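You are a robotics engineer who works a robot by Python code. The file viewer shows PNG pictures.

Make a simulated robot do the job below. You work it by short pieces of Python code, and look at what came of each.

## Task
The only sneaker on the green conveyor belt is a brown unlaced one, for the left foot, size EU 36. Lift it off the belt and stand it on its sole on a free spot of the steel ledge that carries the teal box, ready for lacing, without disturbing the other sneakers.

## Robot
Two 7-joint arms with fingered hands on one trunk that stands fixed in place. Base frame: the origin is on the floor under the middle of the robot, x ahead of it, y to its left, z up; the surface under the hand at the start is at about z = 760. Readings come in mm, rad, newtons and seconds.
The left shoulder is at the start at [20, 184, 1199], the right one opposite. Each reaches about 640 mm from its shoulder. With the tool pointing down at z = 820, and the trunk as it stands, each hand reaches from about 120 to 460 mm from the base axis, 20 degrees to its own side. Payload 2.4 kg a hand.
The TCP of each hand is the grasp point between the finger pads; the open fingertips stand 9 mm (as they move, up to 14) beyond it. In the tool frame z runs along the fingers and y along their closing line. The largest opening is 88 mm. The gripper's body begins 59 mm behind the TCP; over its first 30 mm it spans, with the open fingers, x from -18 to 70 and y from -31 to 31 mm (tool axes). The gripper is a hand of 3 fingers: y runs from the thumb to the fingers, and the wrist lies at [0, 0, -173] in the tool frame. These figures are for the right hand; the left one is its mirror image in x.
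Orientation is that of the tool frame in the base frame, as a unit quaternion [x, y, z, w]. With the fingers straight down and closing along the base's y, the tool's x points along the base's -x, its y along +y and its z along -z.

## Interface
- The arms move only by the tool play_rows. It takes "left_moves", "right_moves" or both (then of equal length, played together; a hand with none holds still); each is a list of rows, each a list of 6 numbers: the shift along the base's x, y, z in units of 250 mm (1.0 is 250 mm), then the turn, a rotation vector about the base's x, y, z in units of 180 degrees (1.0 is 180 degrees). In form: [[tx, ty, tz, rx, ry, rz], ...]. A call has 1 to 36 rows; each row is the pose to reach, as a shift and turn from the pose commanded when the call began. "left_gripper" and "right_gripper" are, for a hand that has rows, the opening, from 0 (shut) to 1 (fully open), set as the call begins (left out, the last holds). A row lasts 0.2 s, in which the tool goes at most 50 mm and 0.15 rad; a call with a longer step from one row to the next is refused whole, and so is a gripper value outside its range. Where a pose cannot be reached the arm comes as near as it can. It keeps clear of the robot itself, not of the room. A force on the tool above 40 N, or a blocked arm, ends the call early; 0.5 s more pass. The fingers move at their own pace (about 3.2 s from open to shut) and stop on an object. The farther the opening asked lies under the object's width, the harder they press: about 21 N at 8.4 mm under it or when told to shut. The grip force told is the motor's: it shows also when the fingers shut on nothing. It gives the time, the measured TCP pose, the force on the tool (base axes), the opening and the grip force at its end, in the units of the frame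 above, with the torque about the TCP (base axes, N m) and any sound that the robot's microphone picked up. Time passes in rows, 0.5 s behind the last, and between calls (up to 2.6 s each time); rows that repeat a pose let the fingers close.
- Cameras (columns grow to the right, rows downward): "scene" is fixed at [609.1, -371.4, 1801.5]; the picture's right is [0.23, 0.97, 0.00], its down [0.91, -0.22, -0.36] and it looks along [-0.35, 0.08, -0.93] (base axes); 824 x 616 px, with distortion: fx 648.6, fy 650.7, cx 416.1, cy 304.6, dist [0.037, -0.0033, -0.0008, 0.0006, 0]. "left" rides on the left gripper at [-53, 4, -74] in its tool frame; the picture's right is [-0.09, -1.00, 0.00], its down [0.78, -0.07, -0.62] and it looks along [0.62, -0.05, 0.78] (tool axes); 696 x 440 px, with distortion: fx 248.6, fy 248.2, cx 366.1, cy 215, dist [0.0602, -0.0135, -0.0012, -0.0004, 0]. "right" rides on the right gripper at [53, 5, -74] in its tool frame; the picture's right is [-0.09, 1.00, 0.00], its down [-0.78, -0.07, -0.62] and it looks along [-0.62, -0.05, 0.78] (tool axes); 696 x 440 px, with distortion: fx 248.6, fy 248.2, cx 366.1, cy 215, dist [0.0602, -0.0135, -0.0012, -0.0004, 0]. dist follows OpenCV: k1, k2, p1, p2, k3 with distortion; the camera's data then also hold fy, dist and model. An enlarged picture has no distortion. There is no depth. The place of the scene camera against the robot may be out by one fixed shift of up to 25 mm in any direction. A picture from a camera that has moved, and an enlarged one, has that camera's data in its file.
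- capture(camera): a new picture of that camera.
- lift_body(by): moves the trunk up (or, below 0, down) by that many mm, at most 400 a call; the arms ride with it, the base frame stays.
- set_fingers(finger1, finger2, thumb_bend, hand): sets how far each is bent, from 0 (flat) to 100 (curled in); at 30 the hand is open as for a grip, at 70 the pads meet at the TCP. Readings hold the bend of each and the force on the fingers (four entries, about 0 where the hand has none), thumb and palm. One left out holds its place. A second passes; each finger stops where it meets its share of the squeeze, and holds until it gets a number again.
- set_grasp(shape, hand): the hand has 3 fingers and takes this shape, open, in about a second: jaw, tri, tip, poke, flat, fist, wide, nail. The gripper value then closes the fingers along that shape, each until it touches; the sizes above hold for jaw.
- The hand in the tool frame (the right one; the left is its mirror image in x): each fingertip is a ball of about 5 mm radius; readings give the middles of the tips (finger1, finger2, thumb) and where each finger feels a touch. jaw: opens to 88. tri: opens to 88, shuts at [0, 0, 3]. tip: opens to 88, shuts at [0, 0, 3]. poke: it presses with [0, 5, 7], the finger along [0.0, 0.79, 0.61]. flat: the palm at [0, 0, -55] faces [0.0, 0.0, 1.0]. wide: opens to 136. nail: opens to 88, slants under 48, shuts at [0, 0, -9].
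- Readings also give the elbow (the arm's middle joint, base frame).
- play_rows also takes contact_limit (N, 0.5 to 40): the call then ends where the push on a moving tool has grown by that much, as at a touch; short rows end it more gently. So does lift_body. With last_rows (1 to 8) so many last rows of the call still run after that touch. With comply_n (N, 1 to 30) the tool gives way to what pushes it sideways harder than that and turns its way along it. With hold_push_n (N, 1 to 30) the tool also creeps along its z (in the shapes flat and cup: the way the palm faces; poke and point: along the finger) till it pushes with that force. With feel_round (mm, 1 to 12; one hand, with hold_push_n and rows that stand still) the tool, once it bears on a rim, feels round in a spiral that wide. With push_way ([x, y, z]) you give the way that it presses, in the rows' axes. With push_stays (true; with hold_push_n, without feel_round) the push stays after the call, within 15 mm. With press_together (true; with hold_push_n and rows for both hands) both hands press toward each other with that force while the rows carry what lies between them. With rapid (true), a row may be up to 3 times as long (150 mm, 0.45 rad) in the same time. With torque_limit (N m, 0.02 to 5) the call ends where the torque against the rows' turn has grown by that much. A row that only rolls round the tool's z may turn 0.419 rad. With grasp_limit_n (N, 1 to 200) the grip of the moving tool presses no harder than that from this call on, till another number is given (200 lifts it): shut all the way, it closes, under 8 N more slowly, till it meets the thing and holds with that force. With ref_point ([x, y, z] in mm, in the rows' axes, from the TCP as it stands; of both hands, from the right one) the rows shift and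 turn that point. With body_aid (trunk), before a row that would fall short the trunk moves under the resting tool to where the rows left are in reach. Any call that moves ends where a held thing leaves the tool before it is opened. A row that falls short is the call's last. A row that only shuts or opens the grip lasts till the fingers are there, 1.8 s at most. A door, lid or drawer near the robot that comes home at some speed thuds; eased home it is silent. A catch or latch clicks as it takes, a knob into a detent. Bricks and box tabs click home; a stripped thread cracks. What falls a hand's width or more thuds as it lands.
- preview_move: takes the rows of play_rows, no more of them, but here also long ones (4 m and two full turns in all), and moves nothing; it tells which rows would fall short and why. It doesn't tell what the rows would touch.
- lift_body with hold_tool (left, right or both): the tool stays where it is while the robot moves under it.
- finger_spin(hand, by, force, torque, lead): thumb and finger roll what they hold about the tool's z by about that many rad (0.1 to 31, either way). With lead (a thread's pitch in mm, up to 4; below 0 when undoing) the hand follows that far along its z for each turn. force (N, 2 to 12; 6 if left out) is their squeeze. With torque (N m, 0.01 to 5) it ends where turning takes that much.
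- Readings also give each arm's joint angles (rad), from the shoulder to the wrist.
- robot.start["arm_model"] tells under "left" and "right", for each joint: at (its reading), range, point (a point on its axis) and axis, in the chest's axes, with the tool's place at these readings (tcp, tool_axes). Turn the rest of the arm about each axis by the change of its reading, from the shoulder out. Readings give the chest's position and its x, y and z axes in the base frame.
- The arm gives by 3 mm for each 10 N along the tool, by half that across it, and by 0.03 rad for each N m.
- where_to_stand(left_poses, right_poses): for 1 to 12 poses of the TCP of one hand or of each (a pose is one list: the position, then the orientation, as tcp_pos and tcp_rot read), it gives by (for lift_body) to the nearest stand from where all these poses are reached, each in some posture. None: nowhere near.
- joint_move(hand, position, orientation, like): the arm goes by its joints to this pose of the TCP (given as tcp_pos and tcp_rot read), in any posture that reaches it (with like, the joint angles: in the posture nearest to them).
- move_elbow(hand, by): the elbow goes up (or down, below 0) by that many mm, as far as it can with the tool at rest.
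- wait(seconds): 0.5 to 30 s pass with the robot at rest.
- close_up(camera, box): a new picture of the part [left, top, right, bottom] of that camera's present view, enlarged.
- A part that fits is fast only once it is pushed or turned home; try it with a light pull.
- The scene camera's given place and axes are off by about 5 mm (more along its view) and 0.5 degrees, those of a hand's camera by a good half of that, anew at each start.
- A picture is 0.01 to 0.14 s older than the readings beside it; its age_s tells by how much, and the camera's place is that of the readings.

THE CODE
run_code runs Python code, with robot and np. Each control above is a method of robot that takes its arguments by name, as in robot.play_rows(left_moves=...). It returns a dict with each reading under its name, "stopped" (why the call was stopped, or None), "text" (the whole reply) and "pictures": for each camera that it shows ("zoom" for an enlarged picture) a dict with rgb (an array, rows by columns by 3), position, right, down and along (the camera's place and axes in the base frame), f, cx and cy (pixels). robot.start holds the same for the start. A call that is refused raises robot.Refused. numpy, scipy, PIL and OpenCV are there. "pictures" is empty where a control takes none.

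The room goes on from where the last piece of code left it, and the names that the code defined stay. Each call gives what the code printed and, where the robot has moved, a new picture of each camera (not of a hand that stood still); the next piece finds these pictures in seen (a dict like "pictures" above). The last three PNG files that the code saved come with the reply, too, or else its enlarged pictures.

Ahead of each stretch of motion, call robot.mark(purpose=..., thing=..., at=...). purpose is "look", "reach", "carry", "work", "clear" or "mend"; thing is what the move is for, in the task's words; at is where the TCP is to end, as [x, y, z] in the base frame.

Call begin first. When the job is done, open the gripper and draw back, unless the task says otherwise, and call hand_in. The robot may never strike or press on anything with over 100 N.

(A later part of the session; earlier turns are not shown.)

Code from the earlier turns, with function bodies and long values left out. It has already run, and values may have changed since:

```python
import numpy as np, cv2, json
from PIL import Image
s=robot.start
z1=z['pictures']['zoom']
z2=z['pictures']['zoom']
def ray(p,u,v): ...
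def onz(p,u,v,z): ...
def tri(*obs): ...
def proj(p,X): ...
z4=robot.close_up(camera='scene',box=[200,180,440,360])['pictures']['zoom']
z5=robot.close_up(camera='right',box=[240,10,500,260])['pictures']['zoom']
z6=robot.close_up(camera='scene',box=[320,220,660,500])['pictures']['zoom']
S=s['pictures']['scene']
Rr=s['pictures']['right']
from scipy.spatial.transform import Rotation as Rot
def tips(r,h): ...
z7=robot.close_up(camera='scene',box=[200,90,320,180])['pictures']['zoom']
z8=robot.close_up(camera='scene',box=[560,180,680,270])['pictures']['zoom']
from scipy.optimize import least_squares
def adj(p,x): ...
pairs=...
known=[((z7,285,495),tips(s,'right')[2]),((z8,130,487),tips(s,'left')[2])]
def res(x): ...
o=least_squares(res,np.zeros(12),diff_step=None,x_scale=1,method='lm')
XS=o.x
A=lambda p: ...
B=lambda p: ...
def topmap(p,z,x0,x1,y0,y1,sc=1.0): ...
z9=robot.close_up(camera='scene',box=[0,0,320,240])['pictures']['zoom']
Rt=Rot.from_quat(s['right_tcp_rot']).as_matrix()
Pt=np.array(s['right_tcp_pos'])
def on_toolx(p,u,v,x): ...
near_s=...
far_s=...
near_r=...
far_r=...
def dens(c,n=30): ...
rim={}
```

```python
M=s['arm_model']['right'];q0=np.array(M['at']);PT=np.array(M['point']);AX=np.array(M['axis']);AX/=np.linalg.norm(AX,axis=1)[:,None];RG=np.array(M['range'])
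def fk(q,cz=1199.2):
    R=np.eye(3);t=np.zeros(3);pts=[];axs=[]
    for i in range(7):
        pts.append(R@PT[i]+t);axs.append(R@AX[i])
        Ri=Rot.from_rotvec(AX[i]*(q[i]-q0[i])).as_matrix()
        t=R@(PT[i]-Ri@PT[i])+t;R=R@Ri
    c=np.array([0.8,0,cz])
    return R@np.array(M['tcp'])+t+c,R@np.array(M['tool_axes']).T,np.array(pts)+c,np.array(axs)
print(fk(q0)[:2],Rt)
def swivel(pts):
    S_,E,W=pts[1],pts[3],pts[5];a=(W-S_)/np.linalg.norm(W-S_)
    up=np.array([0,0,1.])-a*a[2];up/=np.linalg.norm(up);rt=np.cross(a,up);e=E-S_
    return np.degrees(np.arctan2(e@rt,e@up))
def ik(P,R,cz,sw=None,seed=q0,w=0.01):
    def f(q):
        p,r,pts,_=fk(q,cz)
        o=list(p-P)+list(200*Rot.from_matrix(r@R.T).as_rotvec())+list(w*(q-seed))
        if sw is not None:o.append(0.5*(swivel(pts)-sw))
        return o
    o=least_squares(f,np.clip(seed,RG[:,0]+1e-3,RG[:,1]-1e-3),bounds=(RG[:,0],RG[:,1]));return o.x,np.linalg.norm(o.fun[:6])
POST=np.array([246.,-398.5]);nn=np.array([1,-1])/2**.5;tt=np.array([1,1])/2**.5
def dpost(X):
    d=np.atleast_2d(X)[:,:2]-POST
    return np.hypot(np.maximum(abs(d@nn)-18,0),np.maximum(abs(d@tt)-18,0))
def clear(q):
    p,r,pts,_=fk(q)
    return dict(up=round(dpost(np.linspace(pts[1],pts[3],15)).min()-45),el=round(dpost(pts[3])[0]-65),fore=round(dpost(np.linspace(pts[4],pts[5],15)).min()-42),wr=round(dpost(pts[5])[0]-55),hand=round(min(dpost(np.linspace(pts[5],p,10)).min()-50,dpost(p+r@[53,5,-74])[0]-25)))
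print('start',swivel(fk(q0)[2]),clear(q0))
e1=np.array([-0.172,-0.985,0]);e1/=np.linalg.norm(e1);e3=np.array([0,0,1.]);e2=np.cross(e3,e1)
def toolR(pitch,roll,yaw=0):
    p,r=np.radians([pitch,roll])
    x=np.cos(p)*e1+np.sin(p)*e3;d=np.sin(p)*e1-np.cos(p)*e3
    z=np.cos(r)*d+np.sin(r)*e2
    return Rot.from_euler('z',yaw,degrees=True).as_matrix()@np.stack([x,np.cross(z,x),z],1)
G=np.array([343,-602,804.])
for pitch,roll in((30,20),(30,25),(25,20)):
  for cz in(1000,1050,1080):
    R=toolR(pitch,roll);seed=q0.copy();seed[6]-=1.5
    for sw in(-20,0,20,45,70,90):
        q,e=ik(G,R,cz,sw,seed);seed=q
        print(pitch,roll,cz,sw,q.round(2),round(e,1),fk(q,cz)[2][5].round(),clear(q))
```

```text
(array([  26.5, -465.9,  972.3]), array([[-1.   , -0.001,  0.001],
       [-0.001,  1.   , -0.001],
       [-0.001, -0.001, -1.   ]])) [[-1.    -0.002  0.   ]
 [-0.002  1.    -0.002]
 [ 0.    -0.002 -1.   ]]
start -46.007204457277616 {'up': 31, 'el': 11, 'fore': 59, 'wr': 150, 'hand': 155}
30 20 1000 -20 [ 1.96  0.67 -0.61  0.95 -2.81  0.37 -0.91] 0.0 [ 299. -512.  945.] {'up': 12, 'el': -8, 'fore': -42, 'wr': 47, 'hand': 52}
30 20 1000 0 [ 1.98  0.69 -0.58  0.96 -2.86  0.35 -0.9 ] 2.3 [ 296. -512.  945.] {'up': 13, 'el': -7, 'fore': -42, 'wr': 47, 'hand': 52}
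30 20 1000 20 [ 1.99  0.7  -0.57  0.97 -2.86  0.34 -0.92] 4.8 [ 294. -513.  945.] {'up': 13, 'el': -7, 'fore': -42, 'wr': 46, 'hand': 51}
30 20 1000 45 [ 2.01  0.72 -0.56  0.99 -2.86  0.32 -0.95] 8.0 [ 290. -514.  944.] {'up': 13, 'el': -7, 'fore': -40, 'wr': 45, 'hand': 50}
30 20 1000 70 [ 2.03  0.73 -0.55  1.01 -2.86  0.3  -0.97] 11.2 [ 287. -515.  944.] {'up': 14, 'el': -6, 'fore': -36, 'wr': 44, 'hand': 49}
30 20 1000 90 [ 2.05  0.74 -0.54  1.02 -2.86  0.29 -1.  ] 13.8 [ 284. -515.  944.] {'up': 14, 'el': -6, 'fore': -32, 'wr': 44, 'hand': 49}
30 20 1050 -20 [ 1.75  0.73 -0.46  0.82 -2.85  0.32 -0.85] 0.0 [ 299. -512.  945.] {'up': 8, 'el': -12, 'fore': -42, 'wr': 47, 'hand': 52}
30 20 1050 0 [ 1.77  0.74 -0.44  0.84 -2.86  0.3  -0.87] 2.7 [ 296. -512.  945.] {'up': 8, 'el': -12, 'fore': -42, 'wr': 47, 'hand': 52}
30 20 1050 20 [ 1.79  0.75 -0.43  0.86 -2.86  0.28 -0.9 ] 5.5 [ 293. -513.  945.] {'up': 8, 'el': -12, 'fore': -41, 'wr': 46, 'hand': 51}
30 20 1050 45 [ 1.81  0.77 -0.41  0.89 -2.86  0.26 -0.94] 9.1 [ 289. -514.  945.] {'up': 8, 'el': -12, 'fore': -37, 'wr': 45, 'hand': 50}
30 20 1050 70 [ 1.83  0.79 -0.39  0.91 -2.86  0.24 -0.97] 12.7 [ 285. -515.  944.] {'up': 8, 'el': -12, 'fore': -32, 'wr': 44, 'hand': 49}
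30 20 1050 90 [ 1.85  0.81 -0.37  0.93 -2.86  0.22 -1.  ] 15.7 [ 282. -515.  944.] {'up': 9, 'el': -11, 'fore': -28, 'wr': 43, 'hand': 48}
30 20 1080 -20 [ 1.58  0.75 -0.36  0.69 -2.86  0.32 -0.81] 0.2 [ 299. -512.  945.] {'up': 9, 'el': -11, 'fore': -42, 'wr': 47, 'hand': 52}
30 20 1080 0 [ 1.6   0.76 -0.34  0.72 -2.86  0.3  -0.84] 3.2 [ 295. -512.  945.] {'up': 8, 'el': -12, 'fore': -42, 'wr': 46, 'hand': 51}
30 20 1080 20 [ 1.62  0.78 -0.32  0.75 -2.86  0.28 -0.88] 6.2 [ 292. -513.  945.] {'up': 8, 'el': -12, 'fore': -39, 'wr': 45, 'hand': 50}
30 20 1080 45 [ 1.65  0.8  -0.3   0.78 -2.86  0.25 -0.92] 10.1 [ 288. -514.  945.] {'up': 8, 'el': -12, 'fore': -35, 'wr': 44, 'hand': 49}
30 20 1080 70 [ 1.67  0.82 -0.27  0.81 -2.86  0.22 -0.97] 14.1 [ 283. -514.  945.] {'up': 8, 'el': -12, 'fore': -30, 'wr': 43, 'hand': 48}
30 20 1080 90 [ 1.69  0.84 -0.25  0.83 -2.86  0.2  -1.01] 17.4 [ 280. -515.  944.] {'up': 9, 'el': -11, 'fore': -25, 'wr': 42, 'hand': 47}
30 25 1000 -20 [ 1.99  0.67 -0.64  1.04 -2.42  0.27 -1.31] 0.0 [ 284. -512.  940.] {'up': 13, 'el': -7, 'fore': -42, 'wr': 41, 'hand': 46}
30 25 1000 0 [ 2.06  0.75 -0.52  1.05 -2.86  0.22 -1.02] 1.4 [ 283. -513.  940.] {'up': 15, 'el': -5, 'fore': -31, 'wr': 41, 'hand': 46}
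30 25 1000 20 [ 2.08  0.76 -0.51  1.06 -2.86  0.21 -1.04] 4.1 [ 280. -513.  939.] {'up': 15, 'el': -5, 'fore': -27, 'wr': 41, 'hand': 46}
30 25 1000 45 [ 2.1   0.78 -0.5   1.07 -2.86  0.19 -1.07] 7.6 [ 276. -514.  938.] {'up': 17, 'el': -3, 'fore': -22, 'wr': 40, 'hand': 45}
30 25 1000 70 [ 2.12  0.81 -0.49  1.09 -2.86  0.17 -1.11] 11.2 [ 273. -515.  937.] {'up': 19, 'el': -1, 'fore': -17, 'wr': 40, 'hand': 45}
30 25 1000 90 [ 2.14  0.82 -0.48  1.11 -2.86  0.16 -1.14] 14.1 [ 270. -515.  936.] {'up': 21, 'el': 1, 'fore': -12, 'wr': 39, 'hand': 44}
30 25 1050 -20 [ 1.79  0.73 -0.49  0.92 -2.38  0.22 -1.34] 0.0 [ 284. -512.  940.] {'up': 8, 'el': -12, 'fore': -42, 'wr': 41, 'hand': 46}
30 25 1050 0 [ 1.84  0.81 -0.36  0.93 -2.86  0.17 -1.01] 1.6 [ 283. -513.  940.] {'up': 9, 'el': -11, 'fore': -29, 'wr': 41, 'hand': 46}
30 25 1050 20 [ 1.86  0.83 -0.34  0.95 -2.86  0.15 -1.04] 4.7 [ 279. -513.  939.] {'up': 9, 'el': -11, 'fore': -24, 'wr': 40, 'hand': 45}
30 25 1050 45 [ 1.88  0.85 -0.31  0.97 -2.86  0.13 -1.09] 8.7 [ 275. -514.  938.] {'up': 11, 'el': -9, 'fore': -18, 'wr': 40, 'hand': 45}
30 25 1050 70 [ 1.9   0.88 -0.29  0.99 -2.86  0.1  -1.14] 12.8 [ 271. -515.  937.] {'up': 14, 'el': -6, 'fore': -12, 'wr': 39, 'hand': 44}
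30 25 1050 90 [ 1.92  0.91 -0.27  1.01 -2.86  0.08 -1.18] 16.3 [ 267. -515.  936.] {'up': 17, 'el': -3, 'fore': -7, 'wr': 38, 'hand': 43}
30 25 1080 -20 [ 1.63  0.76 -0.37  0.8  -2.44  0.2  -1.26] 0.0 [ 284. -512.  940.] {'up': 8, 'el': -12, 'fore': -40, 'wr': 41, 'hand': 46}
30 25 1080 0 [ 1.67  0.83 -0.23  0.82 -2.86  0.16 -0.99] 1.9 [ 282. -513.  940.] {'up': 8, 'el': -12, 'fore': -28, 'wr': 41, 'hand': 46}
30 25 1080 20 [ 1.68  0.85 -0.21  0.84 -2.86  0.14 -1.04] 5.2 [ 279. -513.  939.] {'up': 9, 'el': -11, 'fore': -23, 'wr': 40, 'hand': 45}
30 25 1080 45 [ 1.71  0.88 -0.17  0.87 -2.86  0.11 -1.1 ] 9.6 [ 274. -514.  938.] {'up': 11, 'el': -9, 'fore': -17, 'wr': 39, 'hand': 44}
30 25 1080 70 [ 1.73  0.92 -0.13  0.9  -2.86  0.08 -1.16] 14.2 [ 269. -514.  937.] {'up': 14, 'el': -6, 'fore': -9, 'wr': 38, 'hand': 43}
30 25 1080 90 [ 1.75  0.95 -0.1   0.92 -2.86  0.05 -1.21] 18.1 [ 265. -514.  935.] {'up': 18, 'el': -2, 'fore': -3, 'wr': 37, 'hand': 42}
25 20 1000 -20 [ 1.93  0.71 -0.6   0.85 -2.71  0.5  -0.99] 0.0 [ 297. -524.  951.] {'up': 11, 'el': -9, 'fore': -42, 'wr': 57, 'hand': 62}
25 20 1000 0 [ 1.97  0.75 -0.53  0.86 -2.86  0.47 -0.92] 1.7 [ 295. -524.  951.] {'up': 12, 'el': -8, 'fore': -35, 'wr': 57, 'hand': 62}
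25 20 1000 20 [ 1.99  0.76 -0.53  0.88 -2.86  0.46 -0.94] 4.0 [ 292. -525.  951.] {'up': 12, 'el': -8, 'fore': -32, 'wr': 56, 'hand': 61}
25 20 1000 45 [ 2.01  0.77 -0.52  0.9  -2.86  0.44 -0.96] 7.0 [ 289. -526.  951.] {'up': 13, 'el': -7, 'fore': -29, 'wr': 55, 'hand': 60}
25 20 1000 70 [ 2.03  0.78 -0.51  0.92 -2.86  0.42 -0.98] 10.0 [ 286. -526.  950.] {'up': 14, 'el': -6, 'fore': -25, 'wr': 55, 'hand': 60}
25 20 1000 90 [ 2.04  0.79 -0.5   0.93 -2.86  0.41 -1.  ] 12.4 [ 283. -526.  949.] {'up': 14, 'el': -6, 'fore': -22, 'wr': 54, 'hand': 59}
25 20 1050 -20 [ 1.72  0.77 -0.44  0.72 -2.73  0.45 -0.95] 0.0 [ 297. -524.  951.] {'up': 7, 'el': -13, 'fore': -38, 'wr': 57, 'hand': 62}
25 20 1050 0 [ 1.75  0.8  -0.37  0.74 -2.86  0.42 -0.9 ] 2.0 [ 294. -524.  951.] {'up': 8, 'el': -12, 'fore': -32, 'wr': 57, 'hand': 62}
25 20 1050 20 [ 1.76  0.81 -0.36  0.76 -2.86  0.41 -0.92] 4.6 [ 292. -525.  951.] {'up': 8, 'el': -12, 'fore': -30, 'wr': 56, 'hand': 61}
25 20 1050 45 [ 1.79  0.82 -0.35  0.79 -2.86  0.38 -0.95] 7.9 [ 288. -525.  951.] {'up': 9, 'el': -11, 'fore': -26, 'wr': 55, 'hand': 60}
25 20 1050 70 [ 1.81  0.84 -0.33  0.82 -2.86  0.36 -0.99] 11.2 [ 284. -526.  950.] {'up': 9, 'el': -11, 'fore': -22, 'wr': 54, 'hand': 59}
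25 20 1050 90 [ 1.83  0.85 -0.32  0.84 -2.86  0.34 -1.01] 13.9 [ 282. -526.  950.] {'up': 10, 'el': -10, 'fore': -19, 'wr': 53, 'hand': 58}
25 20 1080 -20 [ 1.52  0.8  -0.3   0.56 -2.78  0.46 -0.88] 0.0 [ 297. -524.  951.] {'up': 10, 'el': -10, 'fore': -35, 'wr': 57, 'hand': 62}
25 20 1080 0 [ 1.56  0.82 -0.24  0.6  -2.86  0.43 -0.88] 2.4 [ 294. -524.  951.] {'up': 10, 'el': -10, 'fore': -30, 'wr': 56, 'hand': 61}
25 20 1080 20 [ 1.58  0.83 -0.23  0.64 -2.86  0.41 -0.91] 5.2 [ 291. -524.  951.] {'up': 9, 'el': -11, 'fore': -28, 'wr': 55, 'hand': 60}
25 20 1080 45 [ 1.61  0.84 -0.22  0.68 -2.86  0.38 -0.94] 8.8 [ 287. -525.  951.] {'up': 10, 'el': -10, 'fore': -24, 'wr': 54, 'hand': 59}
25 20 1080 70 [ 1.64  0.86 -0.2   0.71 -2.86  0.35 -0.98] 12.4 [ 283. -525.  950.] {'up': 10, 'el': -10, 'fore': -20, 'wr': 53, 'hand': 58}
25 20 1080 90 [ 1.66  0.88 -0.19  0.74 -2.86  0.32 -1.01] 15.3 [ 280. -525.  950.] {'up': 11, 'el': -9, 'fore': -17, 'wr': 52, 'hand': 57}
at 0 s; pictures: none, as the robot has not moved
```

```python
def armik(W,cz,sw,seed=np.array([1.8,1.2,0.,1.0])):
    def f(a):
        pts=fk(np.r_[a,0,0,0],cz)[2];return list(pts[5]-W)+[2*(swivel(pts)-sw)]
    o=least_squares(f,seed,bounds=(RG[:4,0],RG[:4,1]));return o.x,np.linalg.norm(o.fun)
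wrap=lambda a:(a+np.pi)%(2*np.pi)-np.pi
def full(P,R,cz,sw):
    a,e=armik(P-173*R[:,2],cz,sw)
    best=None
    for sd in([-1,-.5,0],[1,.5,2],[-2,.5,-2]):
        o=least_squares(lambda w:Rot.from_matrix(fk(np.r_[a,w])[1]@R.T).as_rotvec(),sd)
        if o.cost<1e-8:break
    w=wrap(o.x);w2=wrap(np.array([w[0]+np.pi,-w[1],w[2]+np.pi]))
    if w[1]<0:w,w2=w2,w
    return a,w,w2,e
for pitch,roll in((30,25),(25,28),(20,25),(30,32)):
  for cz in(1000,1060,1100):
    R=toolR(pitch,roll)
    for sw in(20,45,70,90):
        a,w,w2,e=full(G,R,cz,sw);q=np.r_[a,w]
        print(pitch,roll,cz,sw,a.round(2),w.round(2),w2.round(2),round(e,1),fk(q,cz)[2][5].round(),clear(q))
```

```text
30 25 1000 20 [ 2.18  0.98 -0.16  1.04] [ 2.08  0.34 -0.09] [-1.06 -0.34  3.05] 0.0 [ 284. -512.  940.] {'up': 35, 'el': 15, 'fore': 3, 'wr': 41, 'hand': 46}
30 25 1000 45 [2.16 1.19 0.24 1.04] [1.59 0.56 0.04] [-1.55 -0.56 -3.1 ] 0.0 [ 284. -512.  940.] {'up': 62, 'el': 42, 'fore': 20, 'wr': 41, 'hand': 46}
30 25 1000 70 [1.75 1.36 1.03 1.04] [ 1.25  0.78 -0.01] [-1.89 -0.78  3.13] 0.0 [ 284. -512.  940.] {'up': 82, 'el': 62, 'fore': 27, 'wr': 41, 'hand': 46}
30 25 1000 90 [0.94 1.36 2.12 1.04] [ 1.02  0.94 -0.11] [-2.12 -0.94  3.03] 0.0 [ 284. -512.  940.] {'up': 89, 'el': 69, 'fore': 28, 'wr': 41, 'hand': 46}
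30 25 1060 20 [1.81 1.02 0.13 0.89] [ 1.98  0.29 -0.01] [-1.16 -0.29  3.13] 0.0 [ 284. -512.  940.] {'up': 26, 'el': 6, 'fore': 2, 'wr': 41, 'hand': 46}
30 25 1060 45 [1.65 1.19 0.67 0.89] [1.51 0.48 0.08] [-1.63 -0.48 -3.06] 0.0 [ 284. -512.  940.] {'up': 49, 'el': 29, 'fore': 17, 'wr': 41, 'hand': 46}
30 25 1060 70 [1.17 1.27 1.53 0.89] [1.18 0.66 0.  ] [-1.96 -0.66 -3.14] 0.0 [ 284. -512.  940.] {'up': 68, 'el': 48, 'fore': 23, 'wr': 41, 'hand': 46}
30 25 1060 90 [0.74 1.23 2.26 0.89] [ 0.95  0.8  -0.11] [-2.19 -0.8   3.03] 0.0 [ 284. -512.  940.] {'up': 76, 'el': 56, 'fore': 23, 'wr': 41, 'hand': 46}
30 25 1100 20 [1.48 1.   0.41 0.69] [ 2.08  0.27 -0.12] [-1.06 -0.27  3.02] 0.0 [ 284. -512.  940.] {'up': 23, 'el': 3, 'fore': -2, 'wr': 41, 'hand': 46}
30 25 1100 45 [1.29 1.11 0.98 0.69] [ 1.57  0.42 -0.01] [-1.57 -0.42  3.13] 0.0 [ 284. -512.  940.] {'up': 39, 'el': 19, 'fore': 10, 'wr': 41, 'hand': 46}
30 25 1100 70 [0.97 1.15 1.68 0.69] [ 1.21  0.57 -0.07] [-1.93 -0.57  3.07] 0.0 [ 284. -512.  940.] {'up': 53, 'el': 33, 'fore': 16, 'wr': 41, 'hand': 46}
30 25 1100 90 [0.73 1.1  2.23 0.69] [ 0.96  0.68 -0.17] [-2.18 -0.68  2.97] 0.0 [ 284. -512.  940.] {'up': 59, 'el': 39, 'fore': 16, 'wr': 41, 'hand': 46}
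25 28 1000 20 [ 2.2   1.01 -0.18  1.01] [ 2.47  0.32 -0.45] [-0.67 -0.32  2.69] 0.0 [ 274. -524.  942.] {'up': 40, 'el': 20, 'fore': 15, 'wr': 49, 'hand': 54}
25 28 1000 45 [2.19 1.21 0.21 1.01] [ 1.82  0.5  -0.15] [-1.32 -0.5   2.99] 0.0 [ 274. -524.  942.] {'up': 67, 'el': 47, 'fore': 31, 'wr': 49, 'hand': 54}
25 28 1000 70 [1.77 1.38 1.   1.01] [ 1.42  0.72 -0.14] [-1.72 -0.72  3.01] 0.0 [ 274. -524.  942.] {'up': 87, 'el': 67, 'fore': 39, 'wr': 49, 'hand': 54}
25 28 1000 90 [0.9  1.38 2.16 1.01] [ 1.17  0.89 -0.2 ] [-1.98 -0.89  2.94] 0.0 [ 274. -524.  942.] {'up': 94, 'el': 74, 'fore': 39, 'wr': 49, 'hand': 54}
25 28 1060 20 [1.81 1.06 0.13 0.85] [ 2.45  0.26 -0.46] [-0.69 -0.26  2.69] 0.0 [ 274. -524.  942.] {'up': 32, 'el': 12, 'fore': 13, 'wr': 49, 'hand': 54}
25 28 1060 45 [1.65 1.22 0.68 0.85] [ 1.78  0.42 -0.16] [-1.36 -0.42  2.98] 0.0 [ 274. -524.  942.] {'up': 55, 'el': 35, 'fore': 28, 'wr': 49, 'hand': 54}
25 28 1060 70 [1.14 1.29 1.56 0.85] [ 1.38  0.6  -0.16] [-1.76 -0.6   2.98] 0.0 [ 274. -524.  942.] {'up': 73, 'el': 53, 'fore': 34, 'wr': 49, 'hand': 54}
25 28 1060 90 [0.7  1.24 2.3  0.85] [ 1.12  0.74 -0.23] [-2.02 -0.74  2.91] 0.0 [ 274. -524.  942.] {'up': 80, 'el': 60, 'fore': 35, 'wr': 49, 'hand': 54}
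25 28 1100 20 [1.45 1.03 0.43 0.65] [ 2.59  0.26 -0.6 ] [-0.56 -0.26  2.54] 0.0 [ 274. -524.  942.] {'up': 28, 'el': 8, 'fore': 9, 'wr': 49, 'hand': 54}
25 28 1100 45 [1.26 1.13 1.01 0.65] [ 1.9   0.38 -0.32] [-1.24 -0.38  2.82] 0.0 [ 274. -524.  942.] {'up': 44, 'el': 24, 'fore': 21, 'wr': 49, 'hand': 54}
25 28 1100 70 [0.95 1.16 1.72 0.65] [ 1.46  0.52 -0.28] [-1.68 -0.52  2.86] 0.0 [ 274. -524.  942.] {'up': 56, 'el': 36, 'fore': 27, 'wr': 49, 'hand': 54}
25 28 1100 90 [0.71 1.12 2.26 0.65] [ 1.17  0.63 -0.34] [-1.97 -0.63  2.8 ] 0.0 [ 274. -524.  942.] {'up': 62, 'el': 42, 'fore': 27, 'wr': 49, 'hand': 54}
20 25 1000 20 [ 2.11  1.01 -0.1   0.85] [ 2.69  0.49 -0.64] [-0.45 -0.49  2.5 ] 0.0 [ 280. -537.  951.] {'up': 35, 'el': 15, 'fore': 16, 'wr': 63, 'hand': 68}
20 25 1000 45 [2.06 1.18 0.34 0.85] [ 2.08  0.62 -0.38] [-1.06 -0.62  2.76] 0.0 [ 280. -537.  951.] {'up': 57, 'el': 37, 'fore': 32, 'wr': 63, 'hand': 68}
20 25 1000 70 [1.7  1.32 1.08 0.85] [ 1.63  0.8  -0.3 ] [-1.52 -0.8   2.84] 0.0 [ 280. -537.  951.] {'up': 72, 'el': 52, 'fore': 40, 'wr': 63, 'hand': 68}
20 25 1000 90 [1.14 1.33 1.95 0.85] [ 1.32  0.95 -0.32] [-1.82 -0.95  2.82] 0.0 [ 280. -537.  951.] {'up': 77, 'el': 57, 'fore': 41, 'wr': 63, 'hand': 68}
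20 25 1060 20 [1.7  1.04 0.23 0.68] [ 2.72  0.45 -0.69] [-0.42 -0.45  2.45] 0.0 [ 280. -537.  951.] {'up': 28, 'el': 8, 'fore': 12, 'wr': 63, 'hand': 68}
20 25 1060 45 [1.55 1.16 0.78 0.68] [ 2.1   0.55 -0.45] [-1.04 -0.55  2.69] 0.0 [ 280. -537.  951.] {'up': 44, 'el': 24, 'fore': 26, 'wr': 63, 'hand': 68}
20 25 1060 70 [1.2  1.22 1.51 0.68] [ 1.63  0.69 -0.38] [-1.51 -0.69  2.76] 0.0 [ 280. -537.  951.] {'up': 57, 'el': 37, 'fore': 33, 'wr': 63, 'hand': 68}
20 25 1060 90 [0.9  1.19 2.13 0.68] [ 1.32  0.81 -0.39] [-1.82 -0.81  2.75] 0.0 [ 280. -537.  951.] {'up': 62, 'el': 42, 'fore': 34, 'wr': 63, 'hand': 68}
20 25 1100 20 [1.25 0.96 0.6  0.32] [ 2.84  0.54 -0.82] [-0.31 -0.54  2.32] 0.0 [ 280. -537.  951.] {'up': 26, 'el': 6, 'fore': 2, 'wr': 63, 'hand': 68}
20 25 1100 45 [1.16 1.01 1.11 0.32] [ 2.31  0.58 -0.71] [-0.83 -0.58  2.43] 0.0 [ 280. -537.  951.] {'up': 29, 'el': 9, 'fore': 11, 'wr': 63, 'hand': 68}
20 25 1100 70 [1.03 1.02 1.65 0.32] [ 1.83  0.64 -0.65] [-1.31 -0.64  2.49] 0.0 [ 280. -537.  951.] {'up': 32, 'el': 12, 'fore': 16, 'wr': 63, 'hand': 68}
20 25 1100 90 [0.93 1.01 2.07 0.32] [ 1.48  0.7  -0.64] [-1.66 -0.7   2.5 ] 0.0 [ 280. -537.  951.] {'up': 33, 'el': 13, 'fore': 16, 'wr': 63, 'hand': 68}
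30 32 1000 20 [ 2.26  1.01 -0.24  1.13] [1.92 0.17 0.05] [-1.23 -0.17 -3.09] 0.0 [ 265. -514.  931.] {'up': 45, 'el': 25, 'fore': 16, 'wr': 37, 'hand': 42}
30 32 1000 45 [2.29 1.24 0.1  1.13] [1.46 0.41 0.15] [-1.69 -0.41 -2.99] 0.0 [ 265. -514.  931.] {'up': 77, 'el': 57, 'fore': 31, 'wr': 37, 'hand': 42}
30 32 1000 70 [1.81 1.44 0.95 1.13] [1.19 0.64 0.04] [-1.95 -0.64 -3.11] 0.0 [ 265. -514.  931.] {'up': 101, 'el': 81, 'fore': 36, 'wr': 37, 'hand': 42}
30 32 1000 90 [0.56 1.4  2.49 1.13] [ 1.    0.81 -0.1 ] [-2.14 -0.81  3.04] 0.0 [ 265. -514.  931.] {'up': 109, 'el': 89, 'fore': 37, 'wr': 37, 'hand': 42}
30 32 1060 20 [1.86 1.07 0.08 0.98] [1.59 0.12 0.36] [-1.55 -0.12 -2.79] 0.0 [ 265. -514.  931.] {'up': 36, 'el': 16, 'fore': 15, 'wr': 37, 'hand': 42}
30 32 1060 45 [1.69 1.26 0.62 0.98] [1.32 0.33 0.25] [-1.82 -0.33 -2.9 ] 0.0 [ 265. -514.  931.] {'up': 65, 'el': 45, 'fore': 28, 'wr': 37, 'hand': 42}
30 32 1060 70 [1.01 1.34 1.67 0.98] [1.1  0.53 0.06] [-2.04 -0.53 -3.08] 0.0 [ 265. -514.  931.] {'up': 87, 'el': 67, 'fore': 33, 'wr': 37, 'hand': 42}
30 32 1060 90 [0.49 1.26 2.49 0.98] [ 0.93  0.67 -0.09] [-2.21 -0.67  3.05] 0.0 [ 265. -514.  931.] {'up': 96, 'el': 76, 'fore': 33, 'wr': 37, 'hand': 42}
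30 32 1100 20 [1.51 1.06 0.37 0.8 ] [1.74 0.09 0.2 ] [-1.4  -0.09 -2.94] 0.0 [ 265. -514.  931.] {'up': 32, 'el': 12, 'fore': 12, 'wr': 37, 'hand': 42}
30 32 1100 45 [1.28 1.19 0.99 0.8 ] [1.36 0.27 0.17] [-1.78 -0.27 -2.97] 0.0 [ 265. -514.  931.] {'up': 54, 'el': 34, 'fore': 24, 'wr': 37, 'hand': 42}
30 32 1100 70 [0.83 1.21 1.81 0.8 ] [1.12 0.43 0.01] [-2.02 -0.43 -3.13] 0.0 [ 265. -514.  931.] {'up': 71, 'el': 51, 'fore': 29, 'wr': 37, 'hand': 42}
30 32 1100 90 [0.54 1.15 2.41 0.8 ] [ 0.93  0.55 -0.15] [-2.21 -0.55  2.99] 0.0 [ 265. -514.  931.] {'up': 80, 'el': 60, 'fore': 28, 'wr': 37, 'hand': 42}
at 0 s; pictures: none, as the robot has not moved
```

```python
im=S['rgb'].copy()
for a in(-1,1):
    for b in(-1,1):
        c=POST+17.5*(a*nn+b*tt);uv=proj(A(S),[[*c,z] for z in range(764,1500,40)])
        for u in uv: cv2.circle(im,tuple(u.round().astype(int).tolist()),1,(255,0,0),-1)
Image.fromarray(im).save('post.png')
zt=robot.close_up(camera='scene',box=[200,375,320,465])['pictures']['zoom'];Image.fromarray(zt['rgb']).save('zt.png')
zu=robot.close_up(camera='right',box=[255,268,370,345])['pictures']['zoom'];Image.fromarray(zu['rgb']).save('zu.png')
R=toolR(25,28);d=np.sin(np.radians(25))*e1-np.cos(np.radians(25))*e3
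G=np.array([343,-597,804.]);PRE=G-65*d;print(PRE)
a,w,w2,e=full(PRE,R,1070,60)
for nm,qg in(('thumb in',np.r_[a,w]),('fingers in',np.r_[a,w2[:2],wrap(w2[2]+np.pi)])):
    print(nm,qg)
    for k in np.linspace(0,1,11):
        q=q0+(qg-q0)*k;p,r,pts,_=fk(q);print(p.round(),r[:,2].round(2),r[:,1].round(2),pts[3].round(),clear(q))
```

```text
[ 347.725 -569.939  862.91 ]
thumb in [2.156 1.335 0.464 1.213 1.338 0.647 0.166]
[  26. -466.  972.] [ 0. -0. -1.] [-0.  1. -0.] [ 155. -360. 1293.] {'up': 31, 'el': 11, 'fore': 59, 'wr': 150, 'hand': 155}
[  91. -490.  943.] [ 0.22 -0.12 -0.97] [ 0.27  0.96 -0.05] [ 150. -369. 1283.] {'up': 32, 'el': 12, 'fore': 55, 'wr': 128, 'hand': 109}
[ 153. -511.  929.] [ 0.41 -0.24 -0.88] [0.56 0.83 0.04] [ 145. -377. 1273.] {'up': 34, 'el': 14, 'fore': 49, 'wr': 102, 'hand': 78}
[ 207. -531.  928.] [ 0.54 -0.37 -0.76] [0.77 0.59 0.26] [ 139. -384. 1263.] {'up': 38, 'el': 18, 'fore': 43, 'wr': 72, 'hand': 60}
[ 249. -549.  935.] [ 0.59 -0.51 -0.63] [0.8  0.26 0.54] [ 134. -389. 1254.] {'up': 42, 'el': 22, 'fore': 38, 'wr': 42, 'hand': 28}
[ 277. -566.  945.] [ 0.56 -0.63 -0.55] [ 0.63 -0.11  0.77] [ 128. -395. 1246.] {'up': 48, 'el': 28, 'fore': 28, 'wr': 15, 'hand': 20}
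[ 294. -579.  954.] [ 0.47 -0.71 -0.52] [ 0.26 -0.45  0.85] [ 121. -399. 1239.] {'up': 54, 'el': 34, 'fore': 4, 'wr': -9, 'hand': -4}
[ 305. -585.  960.] [ 0.38 -0.74 -0.56] [-0.21 -0.65  0.73] [ 114. -403. 1232.] {'up': 61, 'el': 41, 'fore': -8, 'wr': -21, 'hand': -16}
[ 315. -585.  965.] [ 0.31 -0.7  -0.64] [-0.64 -0.65  0.4 ] [ 107. -407. 1227.] {'up': 69, 'el': 49, 'fore': -6, 'wr': -12, 'hand': -7}
[ 329. -578.  974.] [ 0.31 -0.59 -0.74] [-0.9  -0.43 -0.04] [  99. -411. 1222.] {'up': 77, 'el': 57, 'fore': 2, 'wr': 4, 'hand': 9}
[ 348. -570.  992.] [ 0.4  -0.45 -0.8 ] [-0.9  -0.04 -0.43] [  90. -414. 1217.] {'up': 87, 'el': 67, 'fore': 15, 'wr': 21, 'hand': 26}
fingers in [ 2.156  1.335  0.464  1.213 -1.804 -0.647  0.166]
[  26. -466.  972.] [ 0. -0. -1.] [-0.  1. -0.] [ 155. -360. 1293.] {'up': 31, 'el': 11, 'fore': 59, 'wr': 150, 'hand': 155}
[  54. -469.  938.] [ 0.01  0.01 -1.  ] [0.03 1.   0.01] [ 150. -369. 1283.] {'up': 32, 'el': 12, 'fore': 55, 'wr': 128, 'hand': 131}
[  90. -471.  908.] [ 0.05 -0.01 -1.  ] [ 0.09  1.   -0.  ] [ 145. -377. 1273.] {'up': 34, 'el': 14, 'fore': 49, 'wr': 102, 'hand': 99}
[ 132. -473.  886.] [ 0.11 -0.03 -0.99] [ 0.17  0.99 -0.02] [ 139. -384. 1263.] {'up': 38, 'el': 18, 'fore': 43, 'wr': 72, 'hand': 65}
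[ 178. -475.  875.] [ 0.18 -0.08 -0.98] [ 0.28  0.96 -0.02] [ 134. -389. 1254.] {'up': 42, 'el': 22, 'fore': 38, 'wr': 42, 'hand': 34}
[ 224. -479.  873.] [ 0.25 -0.13 -0.96] [ 0.41  0.91 -0.02] [ 128. -395. 1246.] {'up': 48, 'el': 28, 'fore': 28, 'wr': 15, 'hand': 9}
[ 268. -488.  883.] [ 0.32 -0.19 -0.93] [0.56 0.83 0.02] [ 121. -399. 1239.] {'up': 54, 'el': 34, 'fore': 4, 'wr': -9, 'hand': -6}
[ 304. -502.  903.] [ 0.37 -0.26 -0.89] [0.7  0.7  0.09] [ 114. -403. 1232.] {'up': 61, 'el': 41, 'fore': -8, 'wr': -21, 'hand': -16}
[ 331. -521.  929.] [ 0.41 -0.33 -0.85] [0.83 0.53 0.19] [ 107. -407. 1227.] {'up': 69, 'el': 49, 'fore': -6, 'wr': -13, 'hand': -8}
[ 346. -544.  960.] [ 0.41 -0.4  -0.82] [0.9  0.3  0.31] [  99. -411. 1222.] {'up': 77, 'el': 57, 'fore': 2, 'wr': 4, 'hand': 9}
[ 348. -570.  992.] [ 0.4  -0.45 -0.8 ] [0.9  0.04 0.43] [  90. -414. 1217.] {'up': 87, 'el': 67, 'fore': 15, 'wr': 21, 'hand': 26}
at 0 s; pictures: post.png, zt.png, zu.png
```

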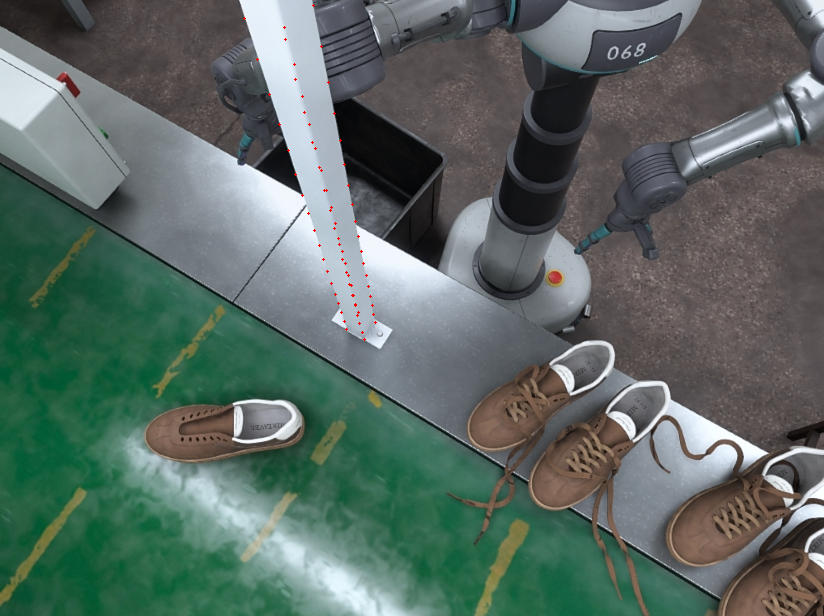

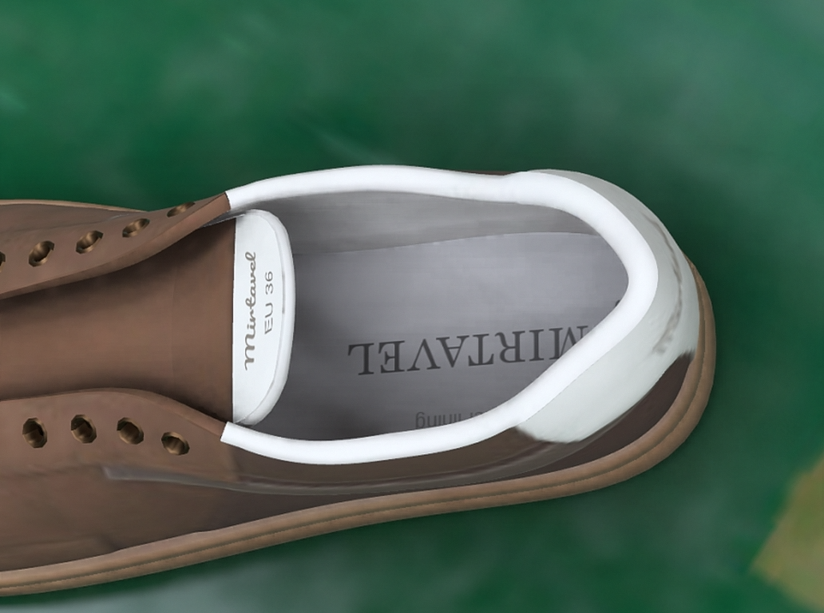

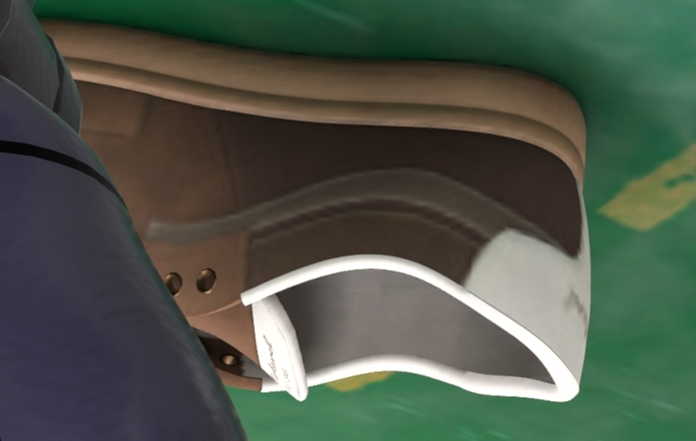

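```python
H0=np.array([393.0,-518.5,754.]);ES=np.stack([e1,e2,e3])
sh=lambda X:(np.array(X)-H0)@ES.T
tr=dens(np.array([(254,304),(265,300),(276,298),(286,313),(296,338),(303,362),(307,385),(305,399)],float))
for a in[(236,216),(250,210),(268,213),(282,228),(291,255),(294,290),(293,330)]:
    b=min((tri((A(zt),*a),(B(zu),*b)) for b in tr),key=lambda t:t[1][0]);print(a,b,sh(b[0]))
print('eyelets',[sh(tri((A(zt),*a),(B(zu),*b))[0]) for a,b in[((181,209),(206,280)),((136,228),(173,283)),((175,443),(229,359))]])
print('near',sh(rim['near']).round(1));print('far',sh(rim['far']).round(1))
print('sole bottom near',np.array([sh(onz(B(zu),u,v,755)) for u,v in[(60,21),(150,37),(250,54),(350,62),(450,66),(520,72),(570,95)]]).round(1))
for zz in(776,780):
  print('sole top near',np.array([sh(onz(B(zu),u,v,zz)) for u,v in[(80,80),(150,94),(250,115),(350,124),(450,129),(520,139),(570,170)]]).round(1))
print('outline',np.array([sh(onz(A(z1),u,v,778)) for u,v in[(94,315),(130,255),(200,218),(300,202),(360,205),(130,375),(200,405),(280,412),(400,388),(500,368),(600,355),(660,322),(681,280)]]).round(1))
print('insole edge near',[np.array([sh(onz(A(zt),u,v,zz)) for u,v in[(300,254),(400,246),(500,234)]]).round(1) for zz in (770,775,780)])
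```

```text
(236, 216) (array([ 351.8, -608.5,  832.6]), [0.1, 0.1]) [ 95.746 -25.104  78.6  ]
(250, 210) (array([ 351.1, -605.6,  832.1]), [0.0, 0.0]) [ 93.009 -26.293  78.1  ]
(268, 213) (array([ 352.5, -601.9,  831.5]), [0.0, 0.0]) [ 89.124 -25.55   77.5  ]
(282, 228) (array([ 357.8, -598.3,  836.2]), [0.0, 0.0]) [ 84.665 -20.948  82.2  ]
(291, 255) (array([ 365.6, -596.1,  841.5]), [0.0, 0.0]) [ 81.157 -13.643  87.5  ]
(294, 290) (array([ 374. , -596. ,  844.5]), [0.1, 0.1]) [79.613 -5.386 90.5  ]
(293, 330) (array([ 381.8, -598.3,  841.1]), [0.2, 0.2]) [80.537  2.694 87.1  ]
eyelets [array([109.549, -28.582,  73.9  ]), array([119.485, -25.02 ,  73.4  ]), array([109.022,  22.692,  71.2  ])]
near [[ 97.8 -28.8  78.8]
 [ 91.  -30.2  76.2]
 [ 83.5 -32.6  73.9]
 [ 75.9 -34.   71.6]
 [ 68.2 -34.2  70. ]
 [ 60.2 -33.5  69.1]
 [ 51.9 -31.5  69.5]
 [ 43.2 -30.   72.3]
 [ 34.2 -28.1  76.5]
 [ 25.1 -25.4  80.7]
 [ 16.6 -20.7  83.1]
 [  8.9 -13.5  85.9]
 [  4.5  -4.4  87.6]]
far [[96.6 22.3 79.1]
 [89.1 25.1 76.2]
 [81.7 26.4 73.7]
 [74.5 26.8 71. ]
 [66.8 26.3 69.6]
 [58.8 25.6 69.5]
 [50.5 25.2 70.7]
 [42.2 23.7 73.3]
 [33.5 20.8 76.4]
 [24.9 15.5 79.7]
 [16.6  9.8 82.5]
 [ 8.7  3.9 86.6]]
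sole bottom near [[170.7 -47.    1. ]
 [143.6 -41.5   1. ]
 [112.7 -35.7   1. ]
 [ 80.9 -34.5   1. ]
 [ 48.8 -35.3   1. ]
 [ 26.1 -34.2   1. ]
 [  9.3 -23.5   1. ]]
sole top near [[158.2 -46.4  22. ]
 [138.  -41.3  22. ]
 [108.4 -33.2  22. ]
 [ 77.6 -31.3  22. ]
 [ 46.4 -31.5  22. ]
 [ 24.4 -28.2  22. ]
 [  7.7 -12.7  22. ]]
sole top near [[156.1 -52.   26. ]
 [136.2 -46.9  26. ]
 [107.  -39.   26. ]
 [ 76.7 -37.2  26. ]
 [ 46.  -37.4  26. ]
 [ 24.3 -34.1  26. ]
 [  7.9 -18.8  26. ]]
outline [[248.4  -2.1  24. ]
 [235.3 -26.6  24. ]
 [206.7 -40.7  24. ]
 [164.5 -44.9  24. ]
 [138.8 -41.9  24. ]
 [231.4  23.9  24. ]
 [201.4  38.1  24. ]
 [168.   43.1  24. ]
 [118.7  36.4  24. ]
 [ 77.4  30.8  24. ]
 [ 35.8  28.1  24. ]
 [ 10.8  16.   24. ]
 [  2.   -1.1  24. ]]
insole edge near [array([[ 97.6, -29.4,  16. ],
       [ 74.3, -29.8,  16. ],
       [ 50.9, -31.1,  16. ]]), array([[ 96.3, -28.3,  21. ],
       [ 73.1, -28.7,  21. ],
       [ 49.9, -30. ,  21. ]]), array([[ 95. , -27.2,  26. ],
       [ 71.9, -27.6,  26. ],
       [ 48.8, -28.9,  26. ]])]
at 0 s; pictures: none, as the robot has not moved
```

```python
bs=lambda a,u,h:H0+a*e1+u*e2+h*e3
Rp=toolR(20,28);PRE=bs(62,-35,100);HI=PRE+[0,0,145];print(PRE,HI,HI-173*Rp[:,2])
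def pathinfo(qa,qb,cz=1199.2,show=False):
    ps=[];cl=[];rs=[]
    for k in np.linspace(0,1,21):
        q=qa+(qb-qa)*k;p,r,pts,_=fk(q,cz);ps.append(p);cl.append(list(clear(q).values()));rs.append(r)
        if show and round(k*20)%2==0:print(p.round(),r[:,2].round(2),pts[3].round(),pts[5].round(),clear(q))
    ps=np.array(ps);rot=sum(Rot.from_matrix(rs[i+1]@rs[i].T).magnitude() for i in range(20))
    return round(np.linalg.norm(np.diff(ps,axis=0),axis=1).sum()),round(ps[:,2].min()),round(np.degrees(rot)),np.min(cl,0)
for P1 in([230,-585,999],[260,-595,999],[280,-600,999],[260,-590,985]):
  for pit in(10,20):
    for sw in(55,70):
        R1=toolR(pit,28);a,w,w2,e=full(np.array(P1,float),R1,1199.2,sw)
        print(P1,pit,sw,np.r_[a,w].round(2),round(e,1),pathinfo(q0,np.r_[a,w]),'| fingers in',pathinfo(q0,np.r_[a,w2[:2],wrap(w2[2]+np.pi)]))
for sw in(45,55,70):
    a,w,w2,e=full(HI,Rp,1199.2,sw);print(sw,np.r_[a,w].round(2),clear(np.r_[a,w]))
    a,w,w2,e=full(bs(89,-35,44),toolR(30,28),1054,sw);print('  grasp',np.r_[a,w].round(2),clear(np.r_[a,w]))
```

```text
[ 347.857 -573.555  854.   ] [ 347.857 -573.555  999.   ] [ 276.835 -508.12  1142.538]
[230, -585, 999] 10 55 [ 2.97  1.34 -0.59  1.07  2.42  0.56 -0.74] 44.5 (466, 967, 308, array([31, 11, 59, 90, 95])) | fingers in (309, 942, 118, array([31, 11, 59, 90, 91]))
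[230, -585, 999] 10 70 [ 1.18  1.85  1.59  1.38  1.76  0.73 -0.38] 0.0 (445, 834, 290, array([28,  8, 12, -1, -8])) | fingers in (594, 800, 106, array([ 28,   8,  12,  -1, -49]))
[230, -585, 999] 20 55 [ 2.97  1.26 -0.67  1.31  1.95  0.33 -0.26] 50.4 (369, 965, 296, array([31, 11, 59, 68, 73])) | fingers in (294, 937, 105, array([31, 11, 59, 68, 73]))
[230, -585, 999] 20 70 [ 1.2   1.88  1.56  1.54  1.37  0.68 -0.09] 0.0 (469, 830, 281, array([ 29,   9,  10,  -3, -25])) | fingers in (626, 804, 110, array([ 29,   9,  10,  -3, -50]))
[260, -595, 999] 10 55 [ 2.97  1.38 -0.48  1.06  2.24  0.62 -0.63] 17.9 (454, 964, 307, array([31, 11, 59, 79, 84])) | fingers in (319, 935, 116, array([31, 11, 59, 79, 84]))
[260, -595, 999] 10 70 [ 0.98  1.72  1.79  1.21  1.82  0.75 -0.43] 0.0 (474, 836, 292, array([ 25,   5,  -4, -17, -19])) | fingers in (612, 794, 107, array([ 25,   5,  -4, -17, -50]))
[260, -595, 999] 20 55 [ 2.97  1.34 -0.52  1.22  1.83  0.47 -0.25] 25.3 (377, 962, 296, array([31, 11, 59, 62, 67])) | fingers in (317, 929, 106, array([31, 11, 59, 62, 67]))
[260, -595, 999] 20 70 [ 1.05  1.76  1.71  1.38  1.44  0.69 -0.14] 0.0 (488, 831, 282, array([ 26,   6,  -6, -19, -25])) | fingers in (637, 798, 110, array([ 26,   6,  -6, -19, -50]))
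[280, -600, 999] 10 55 [ 2.97  1.39 -0.42  1.08  2.15  0.64 -0.56] 0.4 (447, 963, 306, array([31, 11, 59, 71, 76])) | fingers in (325, 932, 115, array([31, 11, 59, 71, 76]))
[280, -600, 999] 10 70 [ 2.97  1.51 -0.2   1.01  1.9   0.78 -0.51] 7.3 (448, 957, 307, array([31, 11, 59, 59, 64])) | fingers in (339, 918, 114, array([31, 11, 59, 59, 64]))
[280, -600, 999] 20 55 [ 2.97  1.36 -0.45  1.21  1.76  0.52 -0.22] 8.0 (379, 960, 296, array([31, 11, 59, 56, 61])) | fingers in (328, 925, 105, array([31, 11, 59, 56, 61]))
[280, -600, 999] 20 70 [ 2.97  1.51 -0.22  1.13  1.57  0.68 -0.26] 17.0 (387, 954, 296, array([31, 11, 59, 46, 51])) | fingers in (352, 912, 106, array([31, 11, 59, 46, 51]))
[260, -590, 985] 10 55 [ 2.97  1.4  -0.49  1.1   2.2   0.58 -0.59] 17.5 (440, 962, 305, array([31, 11, 59, 77, 82])) | fingers in (312, 931, 114, array([31, 11, 59, 77, 81]))
[260, -590, 985] 10 70 [ 1.16  1.71  1.6   1.23  1.78  0.72 -0.39] 0.0 (440, 844, 291, array([ 26,   6,  -3, -16, -16])) | fingers in (582, 801, 106, array([ 26,   6,  -3, -16, -50]))
[260, -590, 985] 20 55 [ 2.97  1.36 -0.53  1.26  1.74  0.44 -0.16] 23.8 (366, 961, 295, array([31, 11, 59, 58, 63])) | fingers in (311, 924, 104, array([31, 11, 59, 58, 63]))
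[260, -590, 985] 20 70 [ 1.19  1.74  1.55  1.4   1.38  0.67 -0.09] 0.0 (461, 837, 282, array([ 27,   7,  -7, -20, -25])) | fingers in (612, 803, 109, array([ 27,   7,  -7, -20, -50]))
45 [ 2.3   1.2   0.11  1.13  1.83  0.5  -0.08] {'up': 71, 'el': 51, 'fore': 22, 'wr': 35, 'hand': 40}
  grasp [1.69 1.22 0.63 0.95 1.41 0.41 0.17] {'up': 57, 'el': 37, 'fore': 21, 'wr': 37, 'hand': 42}
55 [ 2.24  1.28  0.32  1.13  1.66  0.6  -0.04] {'up': 81, 'el': 61, 'fore': 25, 'wr': 35, 'hand': 40}
  grasp [1.52 1.27 0.95 0.95 1.29 0.49 0.13] {'up': 66, 'el': 46, 'fore': 24, 'wr': 37, 'hand': 42}
70 [ 1.91  1.4   0.87  1.13  1.45  0.74 -0.05] {'up': 93, 'el': 73, 'fore': 28, 'wr': 35, 'hand': 40}
  grasp [1.12 1.31 1.57 0.95 1.13 0.61 0.05] {'up': 77, 'el': 57, 'fore': 27, 'wr': 37, 'hand': 42}
at 0 s; pictures: none, as the robot has not moved
```

```python
FL=np.diag([-1.,-1,1]);TR=lambda p,r,y=0:toolR(p,r,y)@FL
def sol(P,R,cz,sw):
    a,w,w2,e=full(np.array(P,float),R,cz,sw);return np.r_[a,w2],e
for P1,pit in(([290,-595,999],20),([300,-595,1005],20),([310,-595,1010],15),([330,-590,1020],12),([345,-578,1030],8),([345,-578,1060],8),([345,-578,1060],14)):
    for sw in(40,48,56):
        q,e=sol(P1,TR(pit,28),1199.2,sw);print(P1,pit,sw,q.round(2),round(e,1),pathinfo(q0,q))
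```

```text
[290, -595, 999] 20 40 [ 2.78  1.23 -0.45  1.26 -1.18 -0.39 -0.22] 0.0 (324, 930, 105, array([31, 11, 59, 50, 55]))
[290, -595, 999] 20 48 [ 2.89  1.3  -0.45  1.26 -1.35 -0.47 -0.16] 0.0 (327, 926, 105, array([31, 11, 59, 49, 54]))
[290, -595, 999] 20 56 [ 2.97  1.37 -0.41  1.24 -1.46 -0.55 -0.15] 3.1 (334, 922, 105, array([31, 11, 59, 47, 52]))
[300, -595, 1005] 20 40 [ 2.7   1.21 -0.37  1.23 -1.14 -0.41 -0.25] 0.0 (337, 929, 106, array([31, 11, 54, 45, 50]))
[300, -595, 1005] 20 48 [ 2.78  1.29 -0.33  1.23 -1.31 -0.49 -0.18] 0.0 (342, 923, 105, array([31, 11, 54, 43, 48]))
[300, -595, 1005] 20 56 [ 2.88  1.36 -0.31  1.23 -1.45 -0.57 -0.15] 0.0 (347, 919, 105, array([31, 11, 53, 40, 45]))
[310, -595, 1010] 15 40 [ 2.57  1.21 -0.24  1.09 -0.84 -0.5  -0.5 ] 0.0 (353, 929, 112, array([31, 11, 53, 48, 53]))
[310, -595, 1010] 15 48 [ 2.61  1.28 -0.15  1.09 -1.03 -0.56 -0.41] 0.0 (358, 922, 110, array([31, 11, 51, 43, 48]))
[310, -595, 1010] 15 56 [ 2.64  1.35 -0.06  1.09 -1.2  -0.63 -0.36] 0.0 (367, 914, 109, array([31, 11, 48, 37, 42]))
[330, -590, 1020] 12 40 [ 2.4   1.18 -0.06  0.97 -0.7  -0.6  -0.58] 0.0 (380, 927, 117, array([31, 11, 39, 40, 45]))
[330, -590, 1020] 12 48 [ 2.4   1.24  0.07  0.97 -0.89 -0.65 -0.5 ] 0.0 (387, 918, 114, array([31, 11, 36, 33, 38]))
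[330, -590, 1020] 12 56 [ 2.37  1.3   0.22  0.97 -1.06 -0.71 -0.44] 0.0 (400, 907, 112, array([31, 11, 30, 23, 28]))
[345, -578, 1030] 8 40 [ 2.33  1.14  0.02  0.9  -0.6  -0.69 -0.61] 0.0 (399, 929, 121, array([31, 11, 29, 36, 41]))
[345, -578, 1030] 8 48 [ 2.31  1.2   0.16  0.9  -0.79 -0.73 -0.53] 0.0 (405, 918, 118, array([31, 11, 26, 27, 32]))
[345, -578, 1030] 8 56 [ 2.27  1.26  0.33  0.9  -0.95 -0.78 -0.47] 0.0 (417, 907, 116, array([31, 11, 20, 18, 23]))
[345, -578, 1060] 8 40 [ 2.45  1.1  -0.07  0.91 -0.59 -0.75 -0.6 ] 0.0 (412, 940, 123, array([31, 11, 29, 39, 44]))
[345, -578, 1060] 8 48 [ 2.45  1.16  0.06  0.91 -0.76 -0.79 -0.53] 0.0 (415, 931, 121, array([31, 11, 27, 32, 37]))
[345, -578, 1060] 8 56 [ 2.43  1.22  0.2   0.91 -0.93 -0.84 -0.47] 0.0 (424, 921, 119, array([31, 11, 23, 24, 29]))
[345, -578, 1060] 14 40 [ 2.54  1.09 -0.14  1.04 -0.79 -0.64 -0.45] 0.0 (403, 939, 116, array([31, 11, 26, 32, 37]))
[345, -578, 1060] 14 48 [ 2.55  1.15 -0.03  1.04 -0.97 -0.7  -0.38] 0.0 (409, 930, 114, array([31, 11, 25, 26, 31]))
[345, -578, 1060] 14 56 [ 2.54  1.22  0.1   1.04 -1.13 -0.76 -0.32] 0.0 (419, 921, 112, array([31, 11, 22, 18, 23]))
at 0 s; pictures: none, as the robot has not moved
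```

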